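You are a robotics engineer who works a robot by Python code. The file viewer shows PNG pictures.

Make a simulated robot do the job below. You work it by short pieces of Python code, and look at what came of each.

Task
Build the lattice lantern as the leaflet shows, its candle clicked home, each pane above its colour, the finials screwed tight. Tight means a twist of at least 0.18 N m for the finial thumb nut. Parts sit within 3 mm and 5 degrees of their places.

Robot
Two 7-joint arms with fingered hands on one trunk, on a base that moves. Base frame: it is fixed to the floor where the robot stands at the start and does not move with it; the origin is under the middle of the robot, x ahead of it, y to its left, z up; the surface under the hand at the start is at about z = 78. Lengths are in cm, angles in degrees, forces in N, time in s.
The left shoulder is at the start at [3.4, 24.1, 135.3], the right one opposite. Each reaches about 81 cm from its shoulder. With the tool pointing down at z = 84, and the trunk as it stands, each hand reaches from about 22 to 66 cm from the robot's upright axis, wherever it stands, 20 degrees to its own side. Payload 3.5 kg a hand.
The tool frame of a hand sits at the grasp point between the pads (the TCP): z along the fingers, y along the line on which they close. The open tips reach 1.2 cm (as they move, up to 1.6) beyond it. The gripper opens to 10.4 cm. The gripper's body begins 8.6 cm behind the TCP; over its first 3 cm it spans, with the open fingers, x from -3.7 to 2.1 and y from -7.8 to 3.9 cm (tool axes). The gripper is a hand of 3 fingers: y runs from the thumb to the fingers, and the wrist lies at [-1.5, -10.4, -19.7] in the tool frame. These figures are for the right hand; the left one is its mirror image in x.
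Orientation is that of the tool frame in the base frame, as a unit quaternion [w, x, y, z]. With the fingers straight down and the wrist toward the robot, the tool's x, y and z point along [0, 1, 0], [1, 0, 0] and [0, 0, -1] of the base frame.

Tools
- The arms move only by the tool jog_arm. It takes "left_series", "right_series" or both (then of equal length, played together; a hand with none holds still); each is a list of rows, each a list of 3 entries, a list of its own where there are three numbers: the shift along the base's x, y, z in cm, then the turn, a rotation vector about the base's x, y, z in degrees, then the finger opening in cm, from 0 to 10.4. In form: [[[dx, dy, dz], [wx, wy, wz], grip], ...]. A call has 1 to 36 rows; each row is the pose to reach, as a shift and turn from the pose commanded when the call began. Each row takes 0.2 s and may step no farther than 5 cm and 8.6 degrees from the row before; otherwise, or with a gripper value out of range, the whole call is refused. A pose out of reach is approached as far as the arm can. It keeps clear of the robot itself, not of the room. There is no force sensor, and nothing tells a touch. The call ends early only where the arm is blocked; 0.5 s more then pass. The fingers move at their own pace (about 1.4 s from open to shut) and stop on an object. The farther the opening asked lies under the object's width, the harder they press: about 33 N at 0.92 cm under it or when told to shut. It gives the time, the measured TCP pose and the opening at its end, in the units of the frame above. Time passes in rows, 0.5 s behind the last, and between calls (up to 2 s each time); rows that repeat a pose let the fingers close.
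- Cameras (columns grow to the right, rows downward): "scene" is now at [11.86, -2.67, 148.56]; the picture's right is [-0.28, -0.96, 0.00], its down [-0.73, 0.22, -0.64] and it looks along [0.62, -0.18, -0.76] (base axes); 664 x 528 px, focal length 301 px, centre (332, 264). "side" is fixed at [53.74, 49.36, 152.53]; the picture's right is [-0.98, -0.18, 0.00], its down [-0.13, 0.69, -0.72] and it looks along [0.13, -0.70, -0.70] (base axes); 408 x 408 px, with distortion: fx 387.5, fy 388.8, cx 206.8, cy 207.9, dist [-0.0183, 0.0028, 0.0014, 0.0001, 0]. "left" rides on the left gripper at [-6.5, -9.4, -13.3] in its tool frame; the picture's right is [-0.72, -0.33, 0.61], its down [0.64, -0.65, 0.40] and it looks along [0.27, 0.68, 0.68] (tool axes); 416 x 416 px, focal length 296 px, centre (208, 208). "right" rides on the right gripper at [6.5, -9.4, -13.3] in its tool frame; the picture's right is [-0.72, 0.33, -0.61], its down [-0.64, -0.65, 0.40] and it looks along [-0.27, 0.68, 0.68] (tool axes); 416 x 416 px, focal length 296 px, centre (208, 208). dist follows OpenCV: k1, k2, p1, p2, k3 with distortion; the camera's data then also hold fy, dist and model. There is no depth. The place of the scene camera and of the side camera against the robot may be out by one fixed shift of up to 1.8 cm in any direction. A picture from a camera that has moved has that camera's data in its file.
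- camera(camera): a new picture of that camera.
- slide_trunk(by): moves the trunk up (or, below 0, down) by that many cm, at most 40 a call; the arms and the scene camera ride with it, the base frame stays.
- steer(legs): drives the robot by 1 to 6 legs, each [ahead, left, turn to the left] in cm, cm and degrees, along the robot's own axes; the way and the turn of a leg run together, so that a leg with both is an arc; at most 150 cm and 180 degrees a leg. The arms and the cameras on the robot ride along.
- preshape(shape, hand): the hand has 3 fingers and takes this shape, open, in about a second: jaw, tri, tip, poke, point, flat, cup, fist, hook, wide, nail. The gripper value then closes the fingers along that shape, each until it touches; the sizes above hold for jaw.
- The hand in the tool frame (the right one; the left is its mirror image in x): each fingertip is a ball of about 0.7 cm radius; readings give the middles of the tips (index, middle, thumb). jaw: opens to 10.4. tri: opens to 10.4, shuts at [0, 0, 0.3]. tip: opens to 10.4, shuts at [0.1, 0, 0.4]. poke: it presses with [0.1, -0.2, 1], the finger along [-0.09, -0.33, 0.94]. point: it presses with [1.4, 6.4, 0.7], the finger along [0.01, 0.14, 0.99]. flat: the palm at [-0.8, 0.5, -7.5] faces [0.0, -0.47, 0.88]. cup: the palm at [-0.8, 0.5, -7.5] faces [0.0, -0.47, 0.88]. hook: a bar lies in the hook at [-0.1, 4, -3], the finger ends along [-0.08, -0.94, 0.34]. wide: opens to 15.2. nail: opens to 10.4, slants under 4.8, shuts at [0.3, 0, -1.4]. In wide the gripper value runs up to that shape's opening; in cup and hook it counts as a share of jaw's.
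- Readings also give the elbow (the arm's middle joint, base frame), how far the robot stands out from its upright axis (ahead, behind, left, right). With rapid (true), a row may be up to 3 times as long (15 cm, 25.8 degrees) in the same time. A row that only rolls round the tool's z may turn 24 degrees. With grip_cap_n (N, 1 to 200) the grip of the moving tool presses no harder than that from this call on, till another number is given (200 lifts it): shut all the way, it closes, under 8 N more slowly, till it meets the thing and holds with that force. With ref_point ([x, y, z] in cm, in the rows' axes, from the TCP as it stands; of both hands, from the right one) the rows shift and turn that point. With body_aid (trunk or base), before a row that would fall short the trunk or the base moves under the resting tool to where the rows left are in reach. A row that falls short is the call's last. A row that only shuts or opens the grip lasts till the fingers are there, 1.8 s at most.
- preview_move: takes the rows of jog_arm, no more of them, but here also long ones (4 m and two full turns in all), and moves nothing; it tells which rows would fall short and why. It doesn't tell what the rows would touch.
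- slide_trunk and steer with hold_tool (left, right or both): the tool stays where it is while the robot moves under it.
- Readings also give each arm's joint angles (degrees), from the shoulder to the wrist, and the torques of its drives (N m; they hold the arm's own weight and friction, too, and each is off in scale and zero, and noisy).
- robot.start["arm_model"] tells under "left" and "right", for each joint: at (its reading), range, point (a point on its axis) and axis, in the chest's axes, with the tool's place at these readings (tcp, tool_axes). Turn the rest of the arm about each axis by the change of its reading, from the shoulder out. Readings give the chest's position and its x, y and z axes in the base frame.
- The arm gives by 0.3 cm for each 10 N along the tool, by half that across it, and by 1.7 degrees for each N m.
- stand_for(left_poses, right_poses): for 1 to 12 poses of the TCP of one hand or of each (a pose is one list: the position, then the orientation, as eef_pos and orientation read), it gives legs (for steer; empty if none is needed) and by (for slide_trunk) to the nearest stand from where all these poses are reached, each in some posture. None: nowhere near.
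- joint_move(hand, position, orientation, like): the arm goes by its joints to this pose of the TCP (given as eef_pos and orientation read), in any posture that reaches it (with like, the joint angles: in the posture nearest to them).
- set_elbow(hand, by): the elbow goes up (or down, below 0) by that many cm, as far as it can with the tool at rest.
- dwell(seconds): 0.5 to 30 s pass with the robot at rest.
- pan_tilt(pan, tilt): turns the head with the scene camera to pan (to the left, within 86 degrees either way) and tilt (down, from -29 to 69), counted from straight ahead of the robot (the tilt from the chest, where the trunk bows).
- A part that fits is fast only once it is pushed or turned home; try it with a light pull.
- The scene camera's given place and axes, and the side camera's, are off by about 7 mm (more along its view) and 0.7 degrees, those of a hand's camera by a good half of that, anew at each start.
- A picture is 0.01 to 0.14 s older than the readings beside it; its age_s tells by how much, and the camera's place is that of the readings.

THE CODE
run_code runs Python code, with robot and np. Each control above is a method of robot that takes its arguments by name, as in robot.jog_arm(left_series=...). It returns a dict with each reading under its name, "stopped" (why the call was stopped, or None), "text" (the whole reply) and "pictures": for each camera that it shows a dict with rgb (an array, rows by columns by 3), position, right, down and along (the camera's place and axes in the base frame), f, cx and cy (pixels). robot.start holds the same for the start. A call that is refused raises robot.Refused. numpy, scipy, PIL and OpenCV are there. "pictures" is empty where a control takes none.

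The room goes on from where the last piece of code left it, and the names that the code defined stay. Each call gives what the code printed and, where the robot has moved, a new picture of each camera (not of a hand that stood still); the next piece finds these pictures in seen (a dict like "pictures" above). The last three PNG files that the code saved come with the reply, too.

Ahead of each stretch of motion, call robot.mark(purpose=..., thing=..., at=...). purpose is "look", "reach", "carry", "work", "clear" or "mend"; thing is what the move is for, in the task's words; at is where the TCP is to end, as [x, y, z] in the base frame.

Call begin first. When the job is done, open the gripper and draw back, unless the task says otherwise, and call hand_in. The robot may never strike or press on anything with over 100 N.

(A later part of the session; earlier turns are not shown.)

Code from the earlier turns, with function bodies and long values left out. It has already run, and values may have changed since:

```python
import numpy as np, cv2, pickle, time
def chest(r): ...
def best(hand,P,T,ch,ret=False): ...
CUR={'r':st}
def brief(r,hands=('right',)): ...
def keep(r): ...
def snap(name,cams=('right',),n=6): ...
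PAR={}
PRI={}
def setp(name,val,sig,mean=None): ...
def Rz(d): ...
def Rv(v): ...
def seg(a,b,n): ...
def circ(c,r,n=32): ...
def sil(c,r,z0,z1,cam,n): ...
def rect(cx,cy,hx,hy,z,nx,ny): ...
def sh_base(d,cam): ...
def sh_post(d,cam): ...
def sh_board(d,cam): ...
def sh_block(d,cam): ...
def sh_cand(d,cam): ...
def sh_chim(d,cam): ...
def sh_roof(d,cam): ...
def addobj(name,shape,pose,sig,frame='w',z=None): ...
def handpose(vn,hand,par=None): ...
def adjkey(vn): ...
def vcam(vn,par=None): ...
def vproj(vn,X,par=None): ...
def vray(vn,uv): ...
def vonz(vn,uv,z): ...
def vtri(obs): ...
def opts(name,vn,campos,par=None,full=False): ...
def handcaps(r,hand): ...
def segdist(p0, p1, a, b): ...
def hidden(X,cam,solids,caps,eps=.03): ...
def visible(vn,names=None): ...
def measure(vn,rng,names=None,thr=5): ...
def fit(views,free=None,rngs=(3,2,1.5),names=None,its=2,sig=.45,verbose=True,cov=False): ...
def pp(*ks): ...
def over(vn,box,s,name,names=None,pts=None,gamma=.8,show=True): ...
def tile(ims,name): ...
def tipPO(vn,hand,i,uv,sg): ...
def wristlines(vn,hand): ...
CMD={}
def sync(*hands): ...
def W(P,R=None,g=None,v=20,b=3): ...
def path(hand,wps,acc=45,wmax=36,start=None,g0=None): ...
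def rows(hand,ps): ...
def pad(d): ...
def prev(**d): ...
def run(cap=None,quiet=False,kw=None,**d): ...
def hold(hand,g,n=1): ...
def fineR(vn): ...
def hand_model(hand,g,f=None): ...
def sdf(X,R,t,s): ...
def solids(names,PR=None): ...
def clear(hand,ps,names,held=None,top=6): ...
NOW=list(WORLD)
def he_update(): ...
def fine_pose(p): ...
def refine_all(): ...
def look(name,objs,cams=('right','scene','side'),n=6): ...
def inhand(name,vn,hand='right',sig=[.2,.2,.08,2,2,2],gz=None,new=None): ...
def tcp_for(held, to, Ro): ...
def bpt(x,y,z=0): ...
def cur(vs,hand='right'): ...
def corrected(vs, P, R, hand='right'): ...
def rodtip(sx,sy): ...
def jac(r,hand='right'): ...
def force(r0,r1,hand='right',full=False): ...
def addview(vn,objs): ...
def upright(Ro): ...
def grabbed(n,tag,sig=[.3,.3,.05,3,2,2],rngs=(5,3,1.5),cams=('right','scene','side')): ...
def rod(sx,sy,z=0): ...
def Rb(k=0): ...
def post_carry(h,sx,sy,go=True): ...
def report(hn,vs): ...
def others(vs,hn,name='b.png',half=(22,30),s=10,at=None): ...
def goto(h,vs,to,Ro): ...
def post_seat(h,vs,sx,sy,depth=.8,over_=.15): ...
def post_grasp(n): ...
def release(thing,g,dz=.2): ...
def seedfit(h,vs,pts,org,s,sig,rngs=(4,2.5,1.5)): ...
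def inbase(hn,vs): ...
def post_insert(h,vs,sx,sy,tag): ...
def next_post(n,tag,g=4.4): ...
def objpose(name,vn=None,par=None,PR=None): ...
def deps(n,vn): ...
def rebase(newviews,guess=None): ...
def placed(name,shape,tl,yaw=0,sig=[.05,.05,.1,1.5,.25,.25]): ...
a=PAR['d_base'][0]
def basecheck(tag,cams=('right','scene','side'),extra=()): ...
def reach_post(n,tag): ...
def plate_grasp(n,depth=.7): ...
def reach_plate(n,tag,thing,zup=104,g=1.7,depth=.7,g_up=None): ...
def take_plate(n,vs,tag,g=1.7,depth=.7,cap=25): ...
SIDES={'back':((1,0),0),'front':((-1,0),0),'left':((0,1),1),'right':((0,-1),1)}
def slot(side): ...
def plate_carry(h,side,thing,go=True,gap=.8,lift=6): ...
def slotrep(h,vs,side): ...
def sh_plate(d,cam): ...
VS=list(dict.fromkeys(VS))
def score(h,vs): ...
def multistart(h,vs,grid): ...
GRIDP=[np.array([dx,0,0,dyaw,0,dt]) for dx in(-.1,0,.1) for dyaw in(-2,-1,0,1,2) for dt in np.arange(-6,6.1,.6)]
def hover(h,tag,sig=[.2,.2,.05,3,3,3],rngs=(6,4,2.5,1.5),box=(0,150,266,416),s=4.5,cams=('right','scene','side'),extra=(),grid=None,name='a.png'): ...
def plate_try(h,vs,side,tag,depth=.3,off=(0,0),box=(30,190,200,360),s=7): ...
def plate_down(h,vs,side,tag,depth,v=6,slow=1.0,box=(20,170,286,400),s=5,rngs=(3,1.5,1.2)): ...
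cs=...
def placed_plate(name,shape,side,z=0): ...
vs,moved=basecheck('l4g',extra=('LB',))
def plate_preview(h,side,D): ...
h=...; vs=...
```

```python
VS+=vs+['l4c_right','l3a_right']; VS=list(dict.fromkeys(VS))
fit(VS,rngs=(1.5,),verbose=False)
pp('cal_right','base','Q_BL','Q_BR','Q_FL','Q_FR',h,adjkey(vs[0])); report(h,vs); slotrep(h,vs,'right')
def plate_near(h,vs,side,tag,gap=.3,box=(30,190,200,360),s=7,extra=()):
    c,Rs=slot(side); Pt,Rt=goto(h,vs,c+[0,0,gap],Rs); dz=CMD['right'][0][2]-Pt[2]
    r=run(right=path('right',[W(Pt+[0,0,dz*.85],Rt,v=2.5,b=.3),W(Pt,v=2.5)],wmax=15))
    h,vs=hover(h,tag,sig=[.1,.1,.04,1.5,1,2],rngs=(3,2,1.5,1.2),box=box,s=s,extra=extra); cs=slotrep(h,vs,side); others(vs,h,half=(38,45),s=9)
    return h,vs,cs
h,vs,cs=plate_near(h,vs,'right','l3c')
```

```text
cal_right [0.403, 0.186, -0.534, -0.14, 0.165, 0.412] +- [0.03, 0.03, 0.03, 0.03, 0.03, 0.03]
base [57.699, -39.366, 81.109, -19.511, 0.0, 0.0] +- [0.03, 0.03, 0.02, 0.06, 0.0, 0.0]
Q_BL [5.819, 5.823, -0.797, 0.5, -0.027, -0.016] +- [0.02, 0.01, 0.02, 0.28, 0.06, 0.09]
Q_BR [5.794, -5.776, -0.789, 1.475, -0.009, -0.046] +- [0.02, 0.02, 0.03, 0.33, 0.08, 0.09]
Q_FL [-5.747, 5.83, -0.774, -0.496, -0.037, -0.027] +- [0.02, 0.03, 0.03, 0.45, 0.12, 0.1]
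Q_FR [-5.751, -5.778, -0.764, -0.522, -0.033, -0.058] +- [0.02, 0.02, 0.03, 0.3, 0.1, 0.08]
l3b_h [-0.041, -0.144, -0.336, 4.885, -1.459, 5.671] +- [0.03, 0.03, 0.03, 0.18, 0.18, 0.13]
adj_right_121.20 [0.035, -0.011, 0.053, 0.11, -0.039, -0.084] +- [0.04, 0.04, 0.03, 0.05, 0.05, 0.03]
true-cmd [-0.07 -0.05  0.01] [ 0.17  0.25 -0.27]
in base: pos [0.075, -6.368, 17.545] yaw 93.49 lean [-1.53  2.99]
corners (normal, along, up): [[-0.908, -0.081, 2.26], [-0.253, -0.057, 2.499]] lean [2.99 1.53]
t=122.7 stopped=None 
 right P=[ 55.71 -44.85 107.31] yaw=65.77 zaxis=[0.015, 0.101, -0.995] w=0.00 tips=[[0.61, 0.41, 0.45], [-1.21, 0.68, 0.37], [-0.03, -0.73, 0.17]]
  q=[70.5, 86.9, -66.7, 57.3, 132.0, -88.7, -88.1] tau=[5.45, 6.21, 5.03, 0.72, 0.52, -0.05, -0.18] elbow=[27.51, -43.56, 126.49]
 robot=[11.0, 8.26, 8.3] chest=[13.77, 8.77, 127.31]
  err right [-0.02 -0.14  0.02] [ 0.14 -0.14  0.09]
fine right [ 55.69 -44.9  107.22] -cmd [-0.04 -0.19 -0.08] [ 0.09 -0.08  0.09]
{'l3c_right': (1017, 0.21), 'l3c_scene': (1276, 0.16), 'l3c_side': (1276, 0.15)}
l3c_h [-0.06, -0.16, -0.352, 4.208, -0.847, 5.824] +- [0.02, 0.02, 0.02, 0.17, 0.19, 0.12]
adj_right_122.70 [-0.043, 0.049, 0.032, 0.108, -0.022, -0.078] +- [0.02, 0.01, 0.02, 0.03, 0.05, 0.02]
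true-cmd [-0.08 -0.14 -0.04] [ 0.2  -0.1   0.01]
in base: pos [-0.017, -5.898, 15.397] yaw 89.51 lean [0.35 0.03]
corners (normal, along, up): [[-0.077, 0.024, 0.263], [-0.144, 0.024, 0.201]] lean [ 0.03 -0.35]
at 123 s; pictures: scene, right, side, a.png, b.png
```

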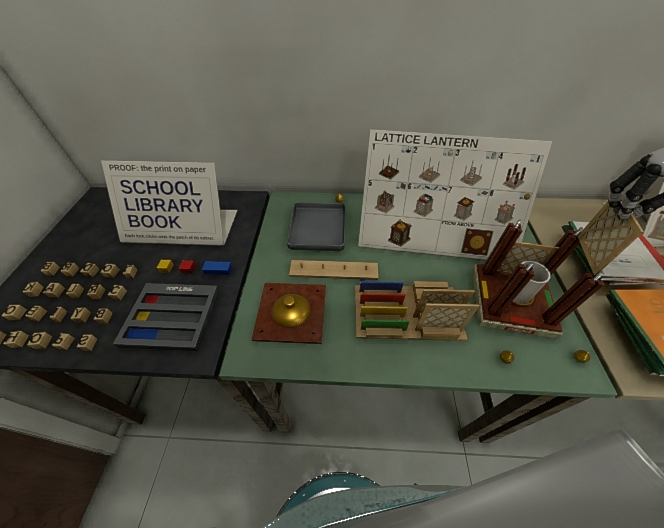

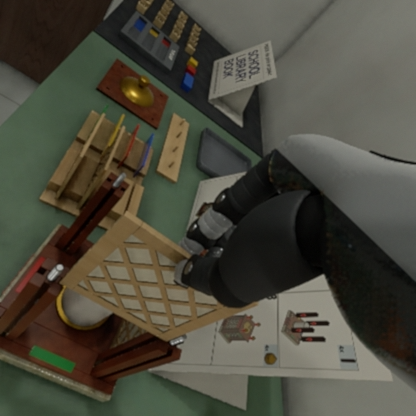

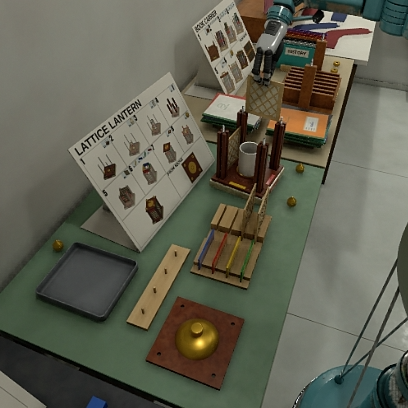

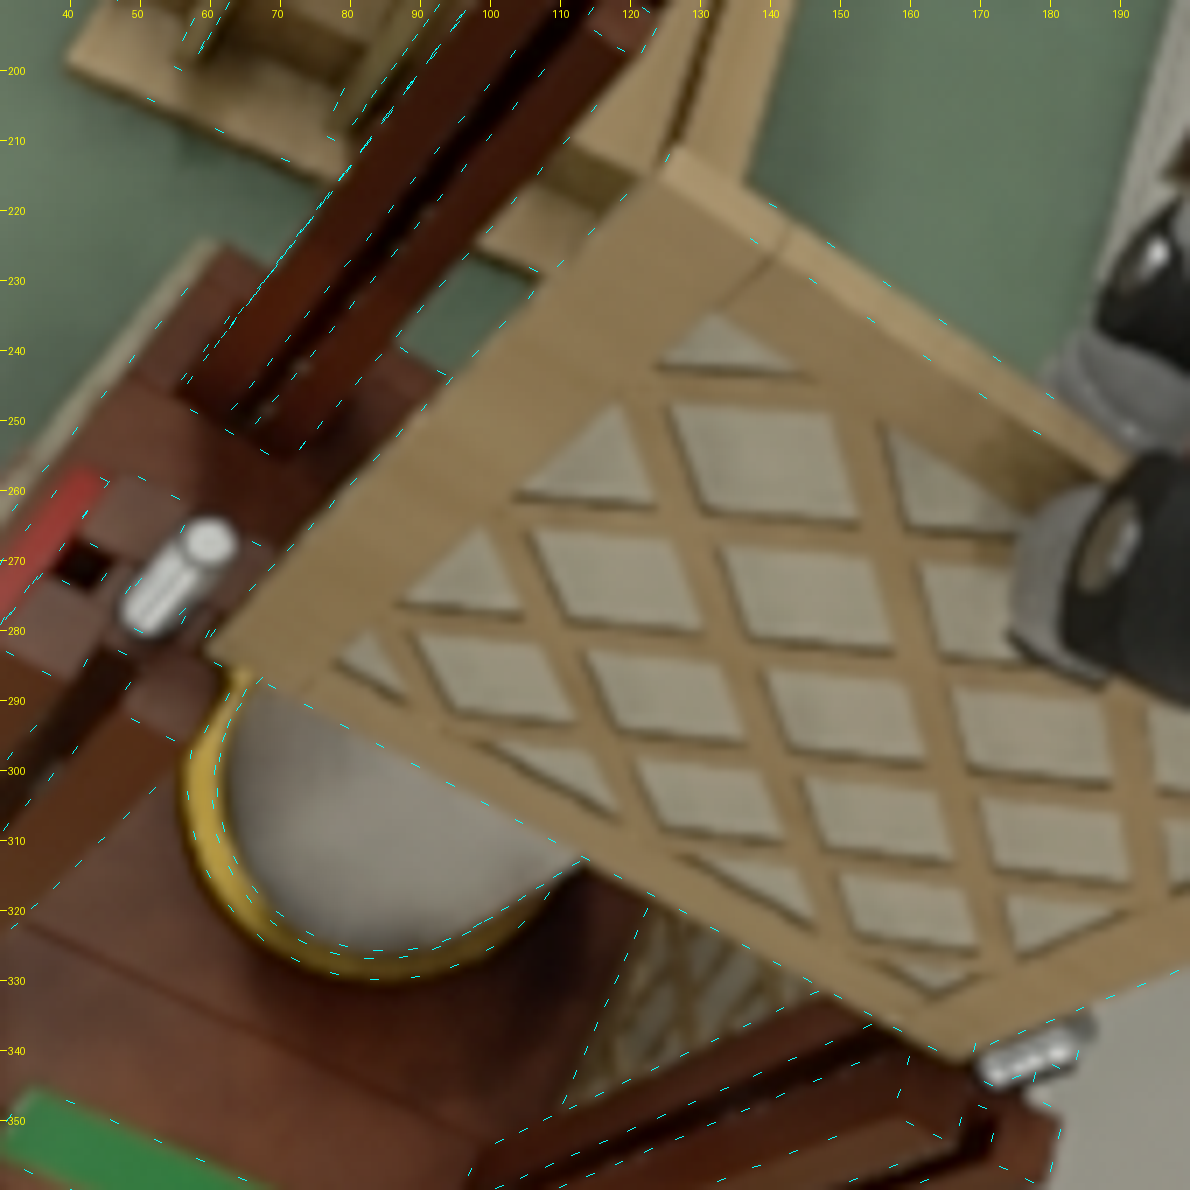

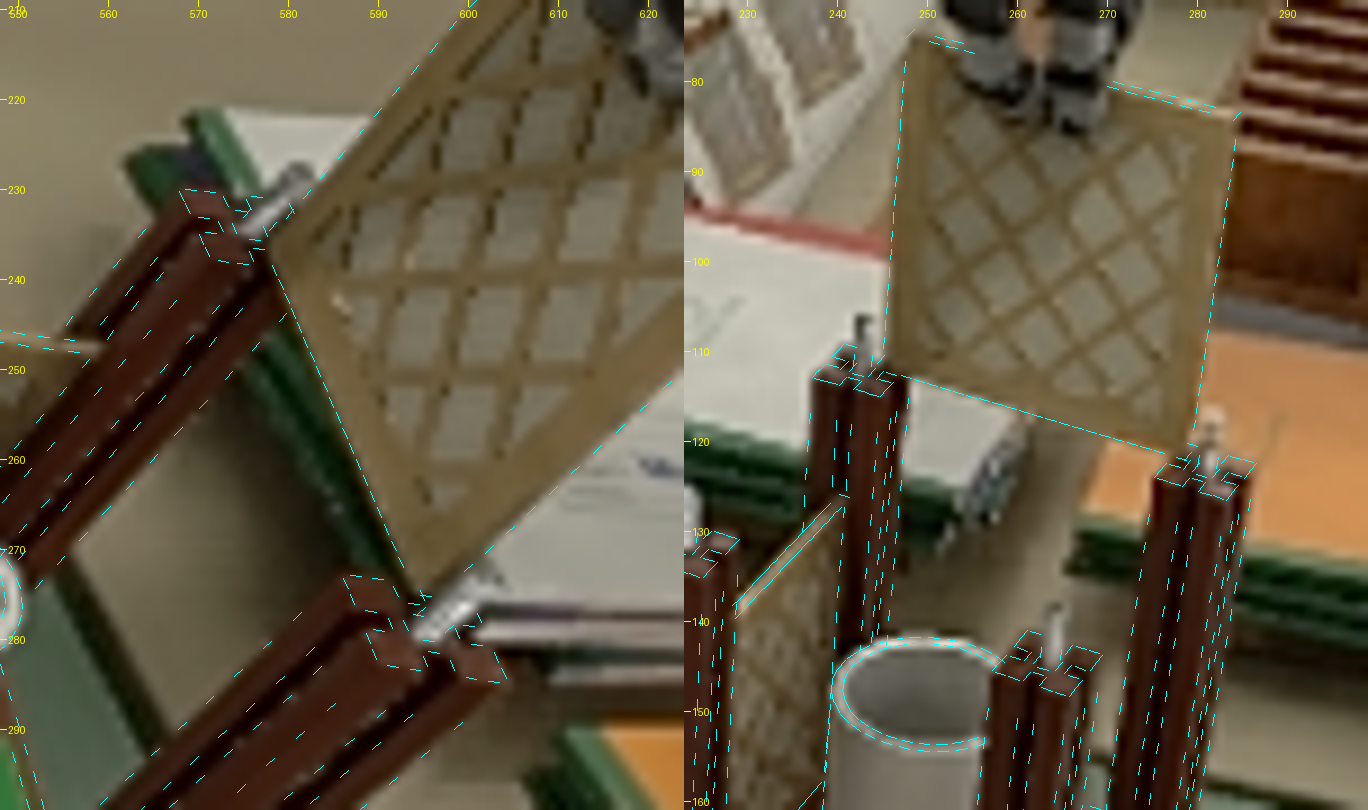

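```python
h,vs,cs=plate_try(h,vs,'right','l3d')
```

```text
t=123.6 stopped=None 
 right P=[ 55.75 -44.62 106.69] yaw=66.22 zaxis=[0.013, 0.101, -0.995] w=0.00 tips=[[0.61, 0.41, 0.45], [-1.09, 0.73, 0.4], [-0.03, -0.73, 0.17]]
  q=[69.8, 86.7, -67.0, 57.4, 132.4, -88.1, -88.9] tau=[5.16, 6.26, 5.14, 0.72, 0.55, -0.09, -0.17] elbow=[27.96, -43.82, 126.43]
 robot=[11.0, 8.26, 8.3] chest=[13.76, 8.78, 127.31]
  err right [ 0.02 -0.02 -0.07] [0.25 0.29 0.17]
F [-0.16  0.12  0.1 ]
fine right [ 55.79 -44.65 106.67] -cmd [ 0.07 -0.05 -0.09] [0.14 0.21 0.24]
{'l3d_right': (994, 0.21), 'l3d_scene': (1267, 0.15), 'l3d_side': (1270, 0.16)}
l3d_h [-0.058, -0.144, -0.355, 4.788, -0.812, 5.987] +- [0.02, 0.02, 0.03, 0.17, 0.2, 0.13]
adj_right_123.60 [-0.116, -0.042, 0.06, 0.107, 0.033, -0.074] +- [0.02, 0.01, 0.02, 0.03, 0.05, 0.02]
true-cmd [-0.05 -0.09 -0.03] [0.25 0.24 0.17]
in base: pos [-0.051, -5.767, 14.878] yaw 90.62 lean [0.31 0.23]
corners (normal, along, up): [[-0.045, 0.058, -0.26], [0.085, 0.059, -0.316]] lean [ 0.23 -0.31]
at 124 s; pictures: scene, right, side, a.png
```

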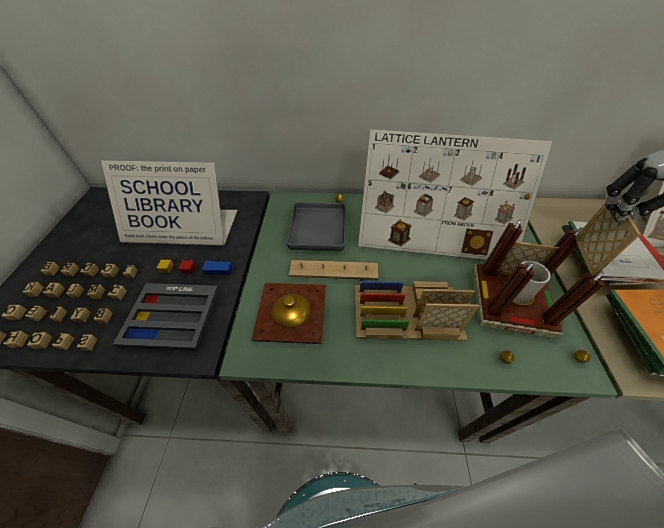

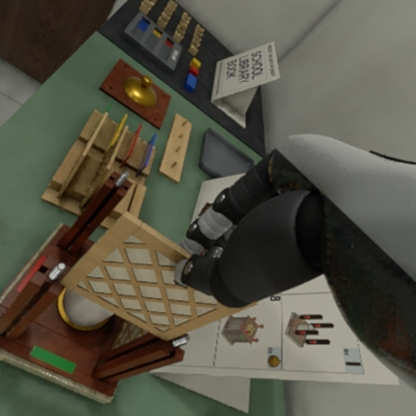

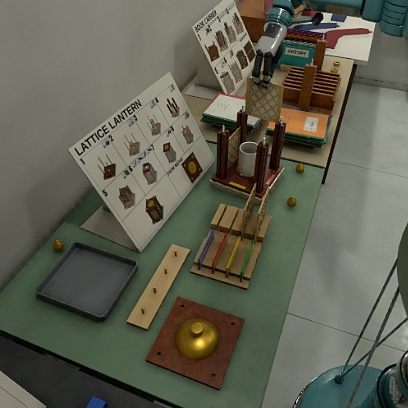

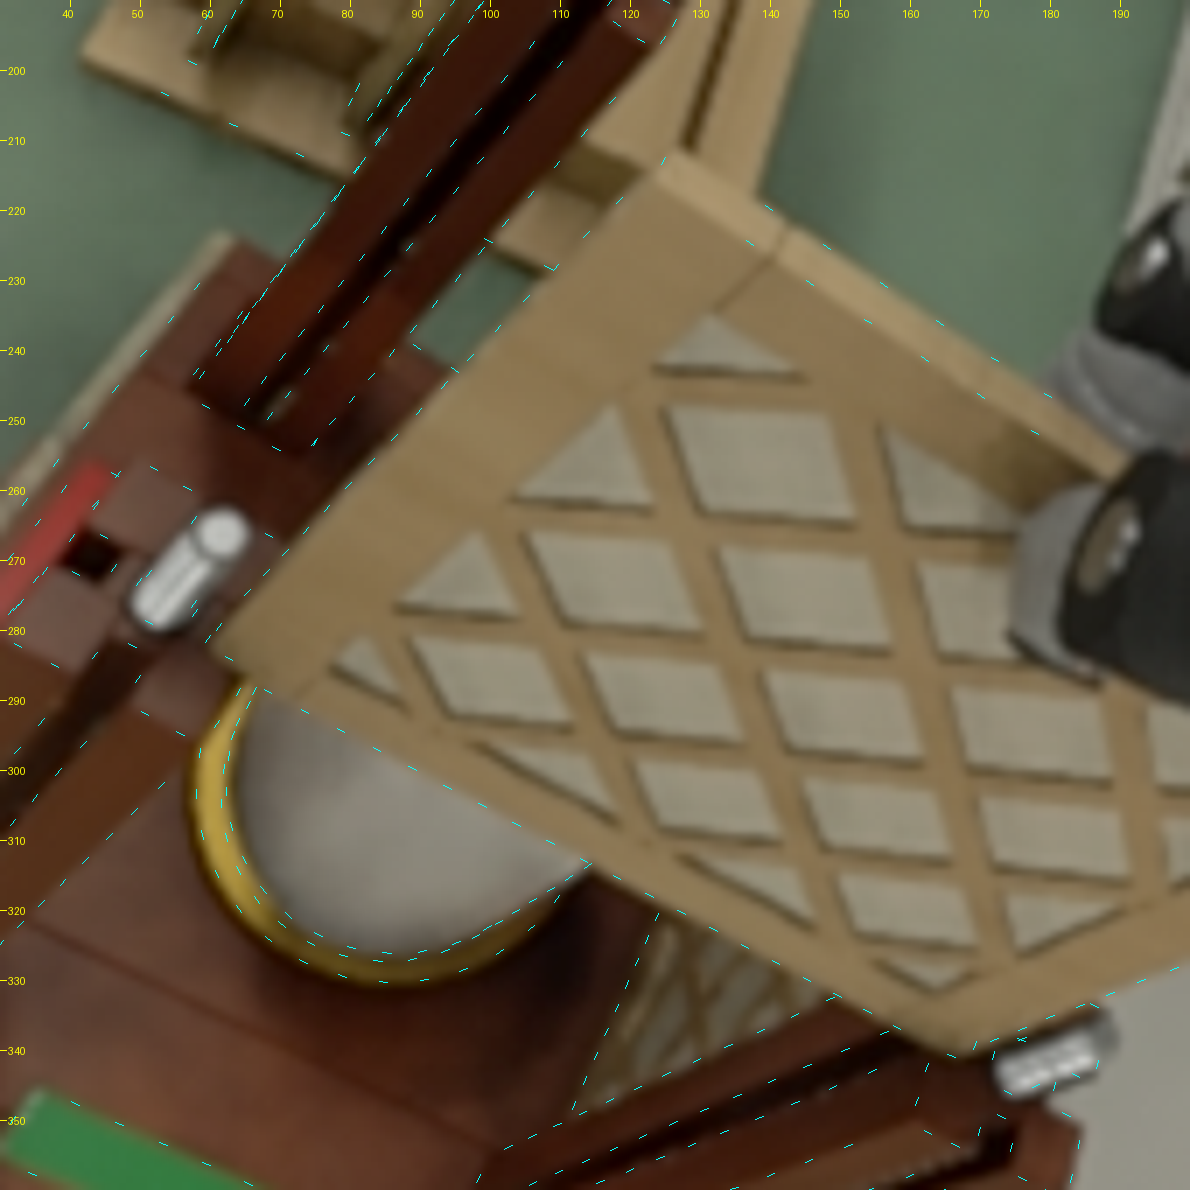

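```python
def plate_finish(h,vs,side,tag,D,first=2.7):
    h,vs,cs=plate_down(h,vs,side,tag+'e',first)
    if cs[:,2].max()<-first+.25 and np.abs(cs[:,0]).max()<.2:
        h,vs,cs=plate_down(h,vs,side,tag+'f',D+.1,v=9); others(vs,h,half=(38,55),s=9,at=objpose(h,vs[0])[1]+[0,0,6 if D>10 else 1])
    else: print('CHECK')
    return h,vs,cs
h,vs,cs=plate_finish(h,vs,'right','l3',15.15)
```

```text
t=124.9 stopped=None 
 right P=[ 55.7  -44.62 104.28] yaw=65.21 zaxis=[0.023, 0.097, -0.995] w=0.00 tips=[[0.61, 0.41, 0.45], [-1.09, 0.73, 0.4], [-0.03, -0.73, 0.17]]
  q=[66.2, 87.1, -69.0, 58.1, 135.7, -83.5, -91.5] tau=[5.54, 7.23, 5.18, 0.27, 0.53, -0.13, -0.19] elbow=[28.01, -43.89, 125.91]
 robot=[11.0, 8.26, 8.3] chest=[13.76, 8.78, 127.31]
  err right [-0.01  0.03 -0.07] [-0.08  0.18 -0.16]
F [-0.56 -1.13  1.47]
fine right [ 55.78 -44.67 104.29] -cmd [ 0.07 -0.02 -0.06] [ 0.05  0.14 -0.15]
{'l3e_right': (1005, 0.22), 'l3e_scene': (1259, 0.15), 'l3e_side': (1259, 0.15)}
l3e_h [-0.055, -0.131, -0.354, 4.744, -0.871, 5.99] +- [0.02, 0.02, 0.03, 0.19, 0.24, 0.13]
adj_right_124.90 [-0.113, -0.006, -0.022, 0.03, 0.028, -0.011] +- [0.01, 0.01, 0.02, 0.03, 0.04, 0.02]
true-cmd [-0.04 -0.02 -0.08] [ 0.08  0.17 -0.16]
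in base: pos [0.011, -5.744, 12.414] yaw 89.50 lean [-0.17  0.15]
corners (normal, along, up): [[0.077, -0.004, -2.767], [0.01, -0.004, -2.736]] lean [0.15 0.17]
t=127.2 stopped=None 
 right P=[ 55.59 -44.69  91.89] yaw=65.65 zaxis=[0.025, 0.109, -0.994] w=0.00 tips=[[0.74, 0.37, 0.46], [-1.09, 0.73, 0.4], [-0.06, -0.86, 0.35]]
  q=[54.3, 75.5, -77.1, 42.0, 148.2, -76.8, -109.9] tau=[5.6, 9.22, 3.65, -0.55, 0.09, 0.02, -0.27] elbow=[31.4, -41.7, 121.26]
 robot=[11.0, 8.26, 8.3] chest=[13.83, 8.71, 127.5]
  err right [-0.12  0.04  0.04] [ 0.39 -0.11 -0.09]
F [-1.29 -2.68  0.09]
fine right [ 55.79 -44.74  92.01] -cmd [ 0.08 -0.01  0.17] [ 0.41 -0.07  0.01]
{'l3f_right': (787, 0.3), 'l3f_scene': (1164, 0.18), 'l3f_side': (1210, 0.16)}
l3f_h [-0.092, -0.134, -0.369, 5.518, -0.86, 6.329] +- [0.03, 0.1, 0.05, 0.4, 0.79, 0.16]
adj_right_127.20 [-0.142, -0.03, -0.067, 0.005, -0.014, 0.031] +- [0.01, 0.01, 0.01, 0.03, 0.04, 0.02]
true-cmd [-0.06 -0.04  0.1 ] [ 0.41 -0.09  0.04]
in base: pos [0.026, -5.826, 0.078] yaw 90.85 lean [-0.21 -0.08]
corners (normal, along, up): [[-0.125, -0.02, -15.106], [0.048, -0.019, -15.069]] lean [-0.08  0.21]
at 127 s; pictures: scene, right, side, a.png, b.png
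```

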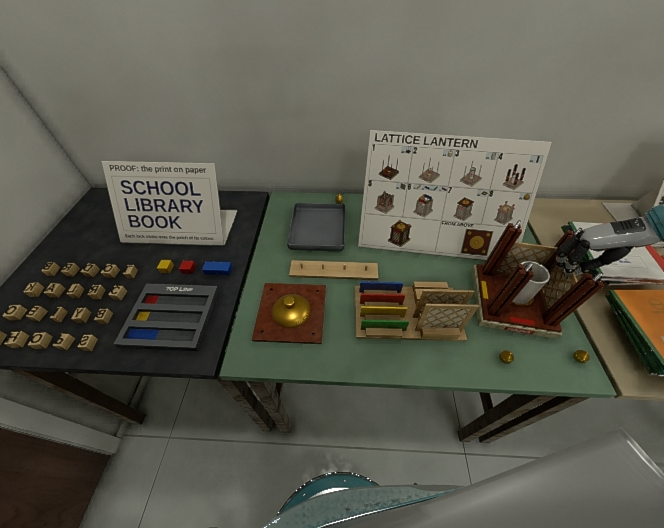

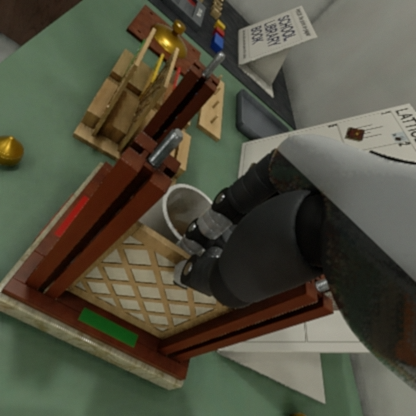

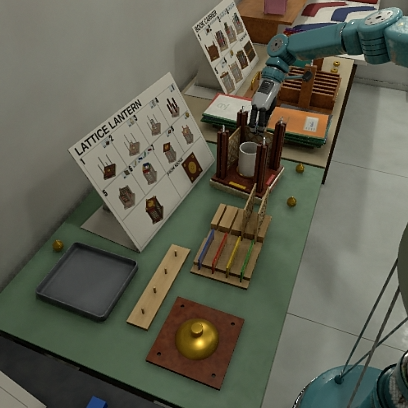

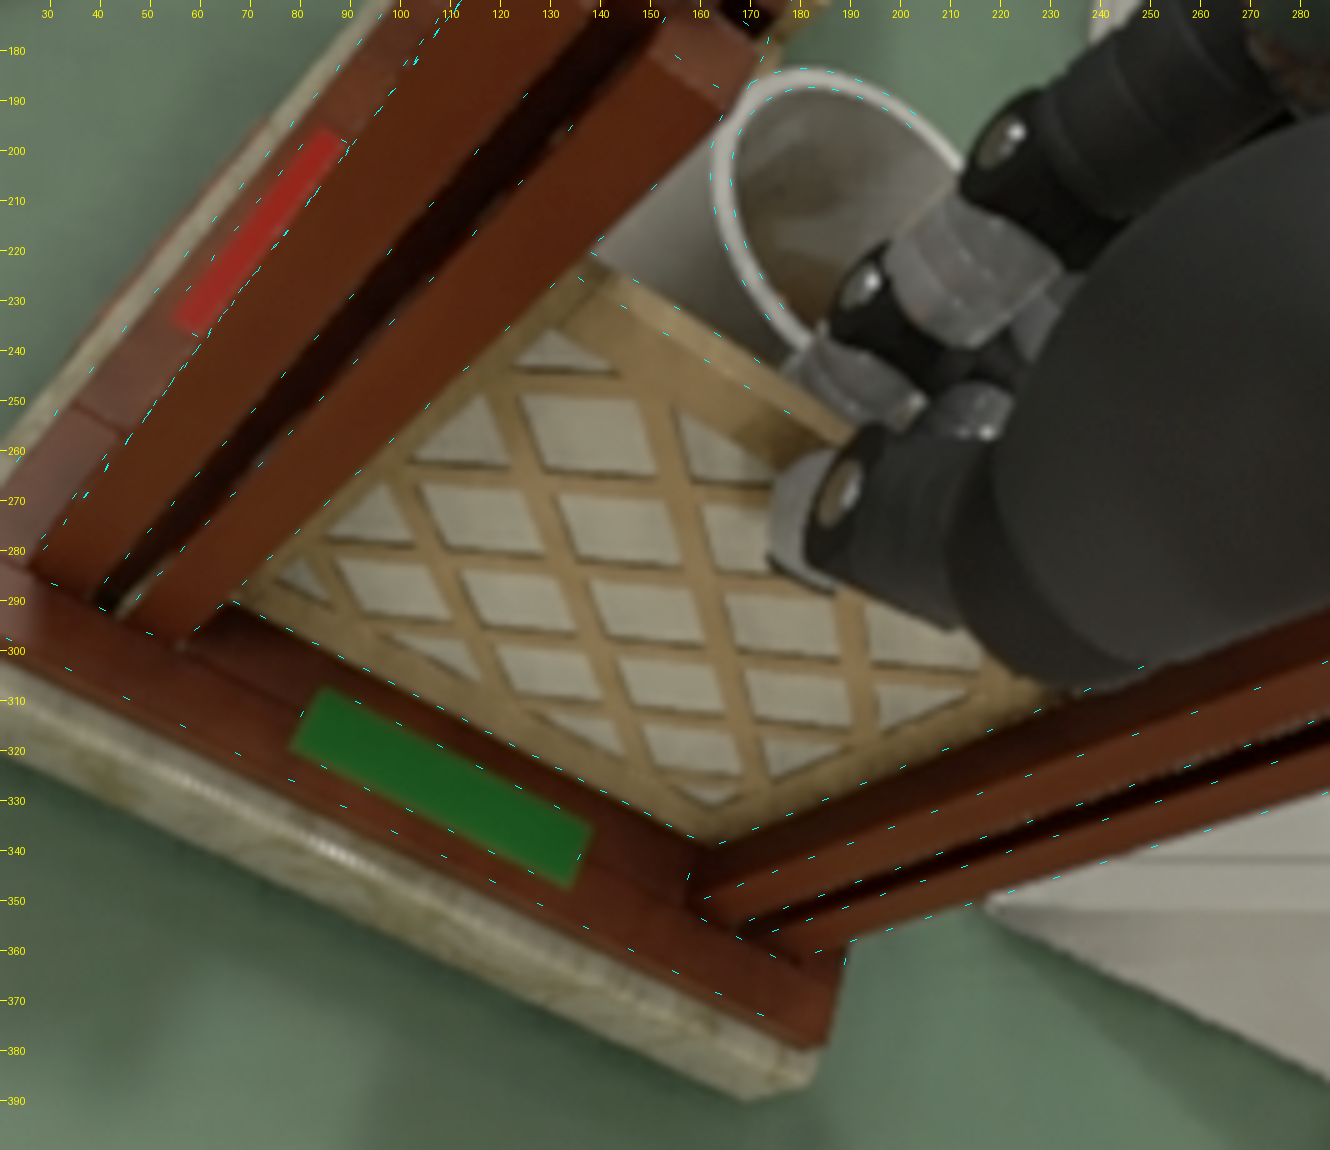

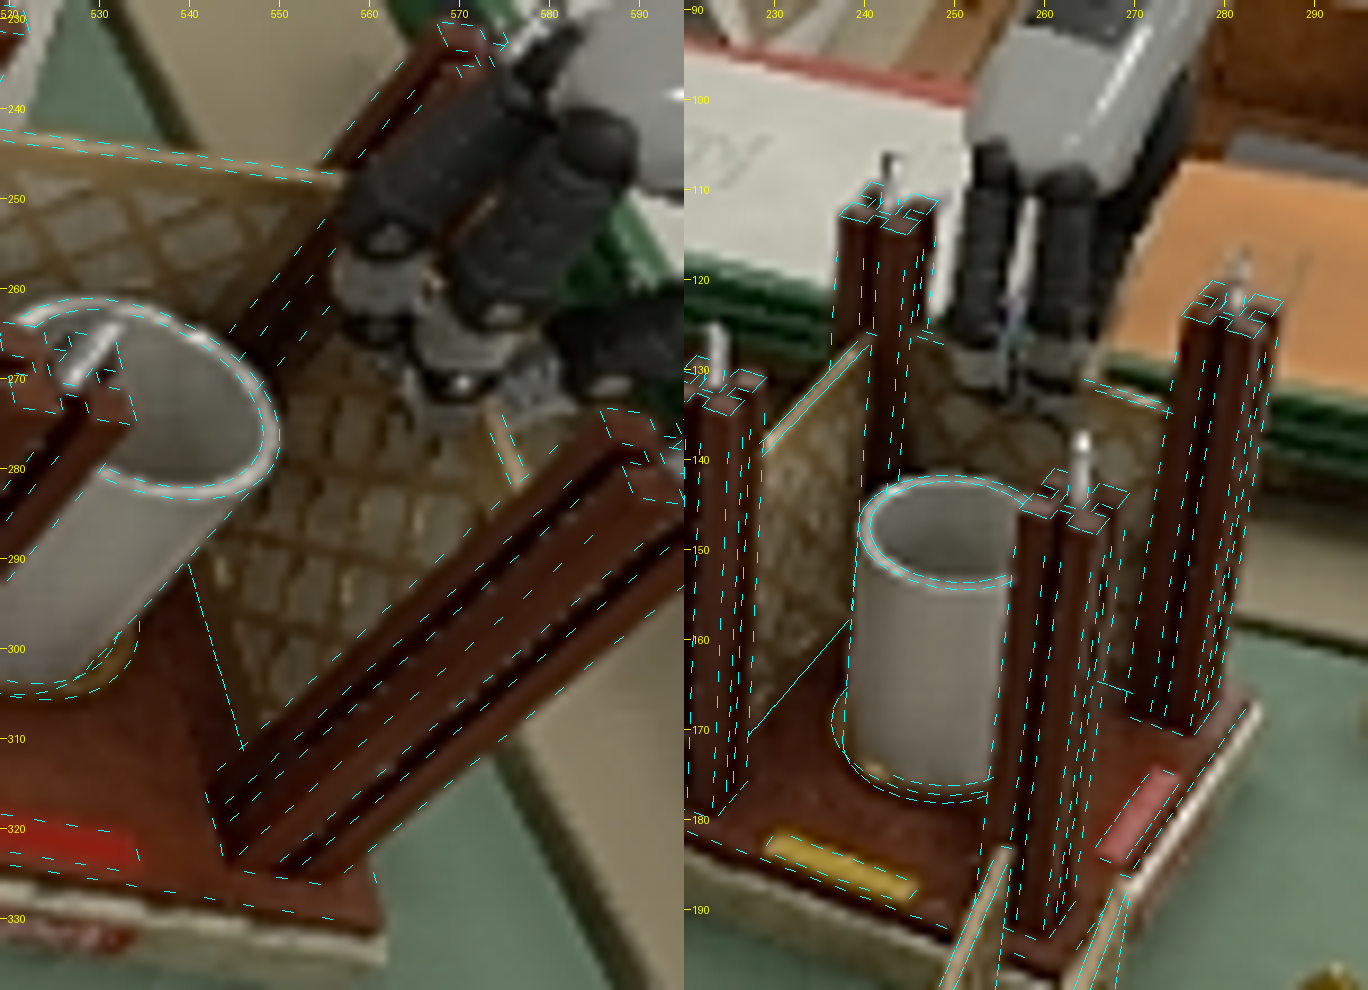

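```python
def basecheck(tag,cams=('right','scene','side'),extra=()):
    vs=look(tag,NOW,cams); b0=PAR['base'].copy(); pr0=PRI['base']; PRI['base']=(b0.copy(),np.array([.5,.5,1e-4,3,1e-4,1e-4]))
    fit(vs,free=lambda k:k=='base' or k.startswith('adj'),rngs=(4,2.5,1.5),verbose=False); b1=PAR['base'].copy(); d=b1-b0; print('base shift',np.round(d[[0,1,3]],2))
    PAR['base']=b0; PRI['base']=pr0; moved=np.abs(d[:2]).max()>.3 or abs(d[3])>1.2
    if np.abs(d[:2]).max()>.08 or abs(d[3])>.25: rebase(vs,b1); print('rebased'); VS.extend(vs)
    if not moved: fit(vs,free=lambda k:k in extra or k.startswith('adj'),rngs=(2,1.5),verbose=False); pp(*extra)
    return vs,moved
placed_plate('LR','lat','right')
release('lattice',1.7,dz=.05)
vs,moved=basecheck('l3g',extra=('LR',))
if not moved:
    vs=reach_plate('L2','l2a','lattice',zup=104)
    h,vs=take_plate('L2',vs,'l2a')
    PAR[h][3:6]=[2,0,3.5]
    print(plate_preview(h,'left',15.3))
```

```text
fine right [ 55.72 -44.76  91.69] -cmd [ 0.01 -0.03 -0.21] [0.31 0.1  0.07]
base shift [-0.01  0.01 -0.15]
LR [0.0, -5.817, -0.004, 90.448, -0.04, 0.234] +- [0.05, 0.02, 0.03, 0.27, 0.19, 0.13]
clear: [('LR', (0.46, 'thumb', 1)), ('L2', (1.24, 'thumb', 18)), ('L1', (1.45, 'thumb', 18)), ('chimB', (2.27, 'fing', 1)), ('Q_BR', (2.64, 'fing', 2)), ('Q_FR', (2.79, 'thumb', 1))]
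t=132.5 stopped=None 
 right P=[ 55.8  -19.29  91.52] yaw=-9.49 zaxis=[-0.001, 0.002, -1.0] w=1.81 tips=[[0.56, 1.62, 0.4], [-1.09, 1.48, 0.34], [0.07, -1.73, 0.26]]
  q=[44.4, 73.8, -70.6, 127.2, 23.2, -67.8, 85.0] tau=[6.38, 7.03, 5.11, 3.43, -0.7, 0.25, -0.14] elbow=[30.77, -41.7, 119.65]
 robot=[11.0, 8.26, 8.3] chest=[13.83, 8.73, 127.62]
  err right [ 0.03  0.04 -0.01] [0.09 0.07 0.1 ]
fine right [ 55.81 -19.36  91.6 ] -cmd [ 0.04 -0.03  0.06] [-0.01  0.08  0.13]
{'l2a0_right': (415, 0.26), 'l2a0_scene': (646, 0.16), 'l2a0_side': (919, 0.15)}
L2 [55.779, -19.462, 0.0, -9.325, 0.0, -0.365] +- [0.05, 0.02, 0.0, 0.26, 0.0, 0.33]
true-cmd [-0.04 -0.02 -0.06]
t=134.7 stopped=None 
 right P=[ 55.79 -19.32  89.32] yaw=-9.49 zaxis=[0.0, 0.0, -1.0] w=0.01 tips=[[0.75, 0.52, 0.34], [-1.14, 0.63, 0.42], [0.01, -0.7, 0.32]]
  q=[42.1, 71.9, -71.6, 124.5, 19.8, -66.0, 86.4] tau=[6.25, 6.39, 5.12, 2.95, -0.63, 0.08, -0.15] elbow=[31.12, -41.17, 118.36]
 robot=[11.0, 8.26, 8.3] chest=[13.83, 8.73, 127.62]
  err right [-0.02  0.   -0.07] [ 0.02  0.03 -0.08]
fine right [ 55.65 -19.29  89.17] -cmd [-0.16  0.03 -0.22] [-0.    0.   -0.09]
{'l2a_right': (390, 0.2), 'l2a_scene': (596, 0.16), 'l2a_side': (939, 0.15)}
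L2h [-0.012, -0.142, -0.288, 0.318, 0.36, -0.322] +- [0.02, 0.03, 0.04, 0.27, 0.27, 0.38]
adj_right_134.70 [0.096, -0.069, 0.082, 0.045, -0.023, 0.007] +- [0.01, 0.01, 0.02, 0.05, 0.04, 0.04]
true-cmd [-0.07 -0.04 -0.14]
25 rows: every row is in reach
right fingertips at the last pose, as now bent (base frame): [[59.0, -33.2, 91.1], [60.8, -33.8, 91.1], [59.2, -34.5, 91.1]]
True
at 135 s; pictures: scene, right, side, a.png
```

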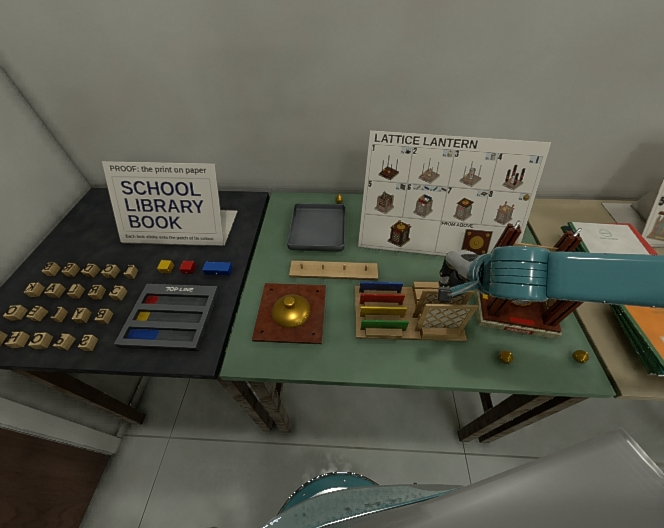

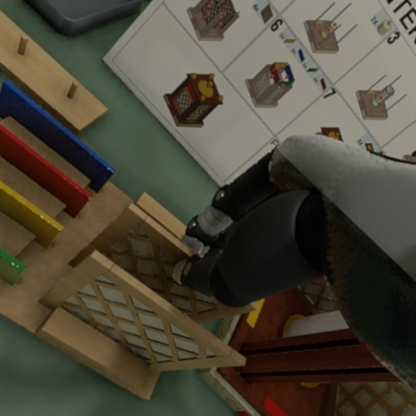

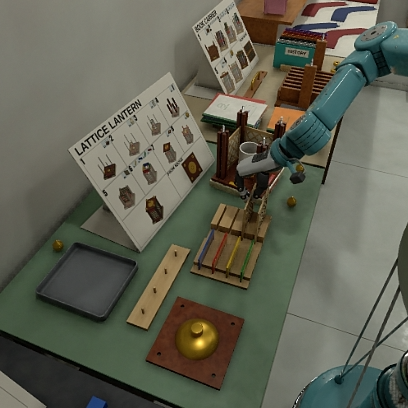

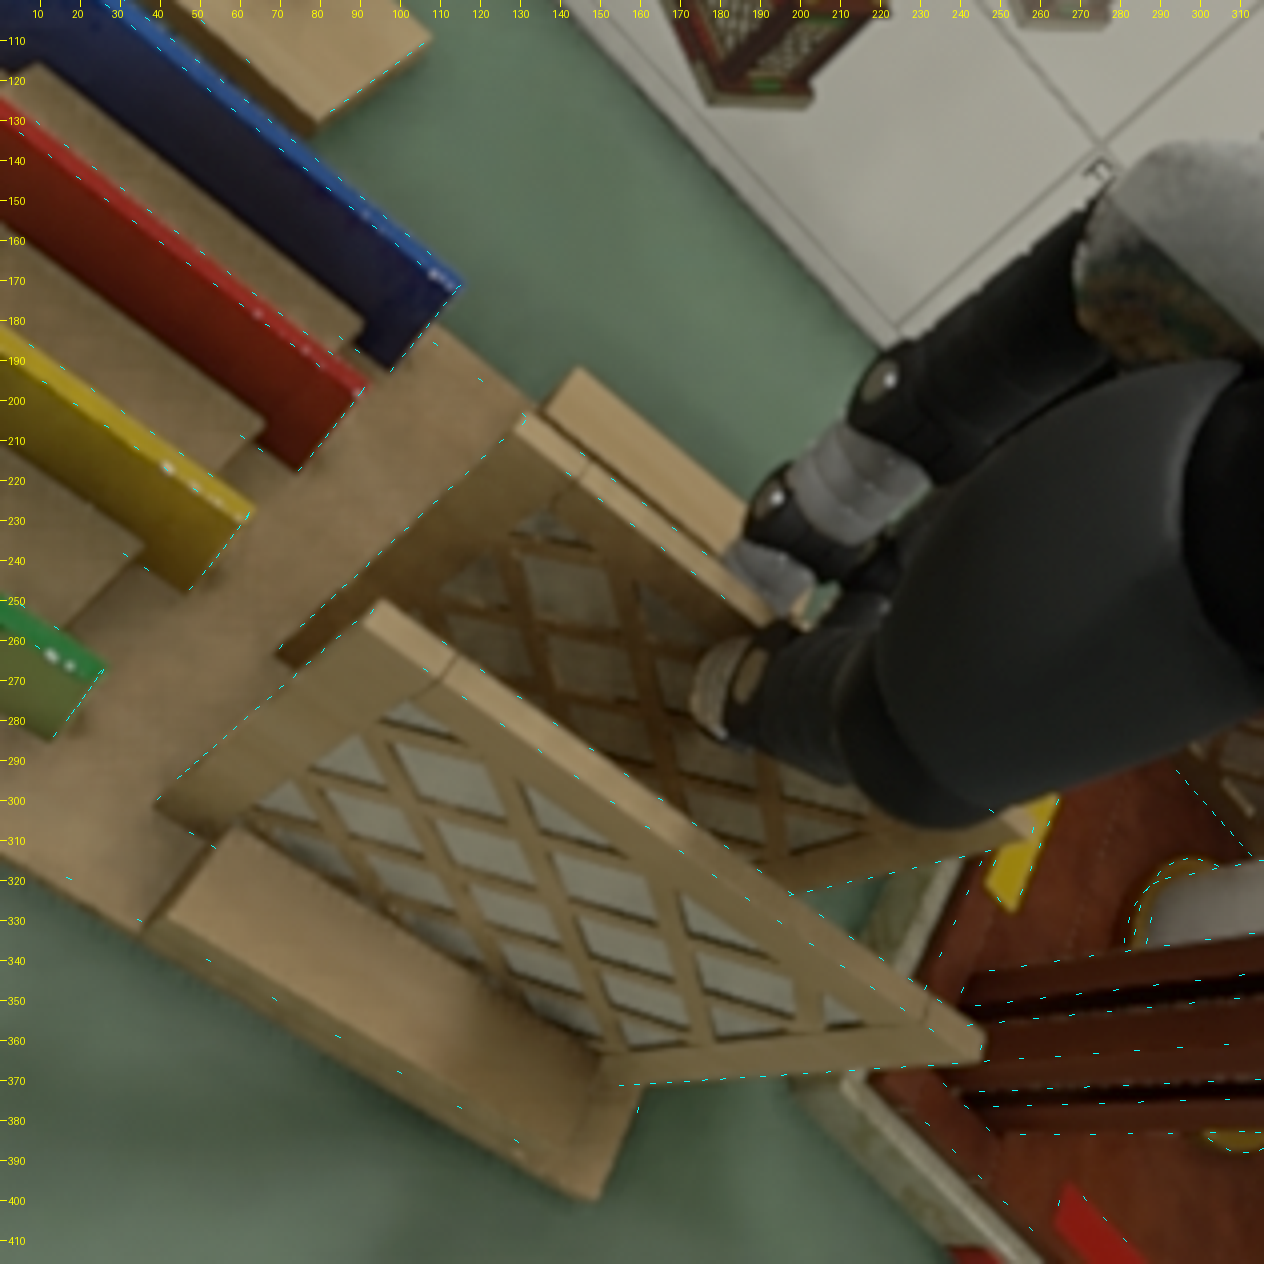

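```python
r=plate_carry(h,'left','lattice',gap=2.4)
h,vs=hover(h,'l2b',sig=[.2,.2,.05,3,1.5,4],rngs=(3,2,1.5,1.2),box=(20,170,286,400),s=5,grid=GRIDP)
slotrep(h,vs,'left'); others(vs,h,half=(38,45),s=9)
```

```text
clear: [('blkL*', (-1.08, 'held', 1)), ('base*', (0.6, 'held', 20)), ('rack*', (0.74, 'held', 1)), ('table*', (1.22, 'held', 1)), ('L1', (1.62, 'thumb', 1)), ('pY*', (2.05, 'held', 1))]
t=139.1 stopped=None 
 right P=[ 59.46 -33.94 109.1 ] yaw=68.54 zaxis=[0.017, 0.06, -0.998] w=0.01 tips=[[0.75, 0.52, 0.34], [-1.02, 0.65, 0.37], [-0.01, -0.69, 0.21]]
  q=[64.2, 83.8, -54.3, 78.8, 123.5, -79.1, -68.5] tau=[7.0, 6.48, 5.93, 1.4, 0.4, 0.31, -0.1] elbow=[29.07, -43.31, 125.83]
 robot=[11.0, 8.26, 8.3] chest=[13.93, 8.83, 127.52]
  err right [-0.08 -0.1  -0.07] [0.13 0.17 0.12]
fine right [ 59.62 -33.96 109.23] -cmd [ 0.08 -0.12  0.06] [0.27 0.26 0.06]
{'l2b_right': (801, 0.2), 'l2b_scene': (1211, 0.18), 'l2b_side': (1159, 0.16)}
l2b_h [-0.023, -0.067, -0.303, 1.17, 0.442, 2.793] +- [0.02, 0.02, 0.02, 0.17, 0.19, 0.12]
adj_right_139.10 [-0.146, -0.072, -0.068, 0.012, 0.015, -0.008] +- [0.02, 0.01, 0.03, 0.03, 0.05, 0.03]
true-cmd [-0.07 -0.2  -0.01] [0.29 0.28 0.05]
in base: pos [-0.198, 5.772, 17.53] yaw 89.17 lean [ 0.84 -0.89]
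corners (normal, along, up): [[0.012, 0.227, 2.449], [-0.123, 0.229, 2.297]] lean [-0.89 -0.84]
at 139 s; pictures: scene, right, side, a.png, b.png
```

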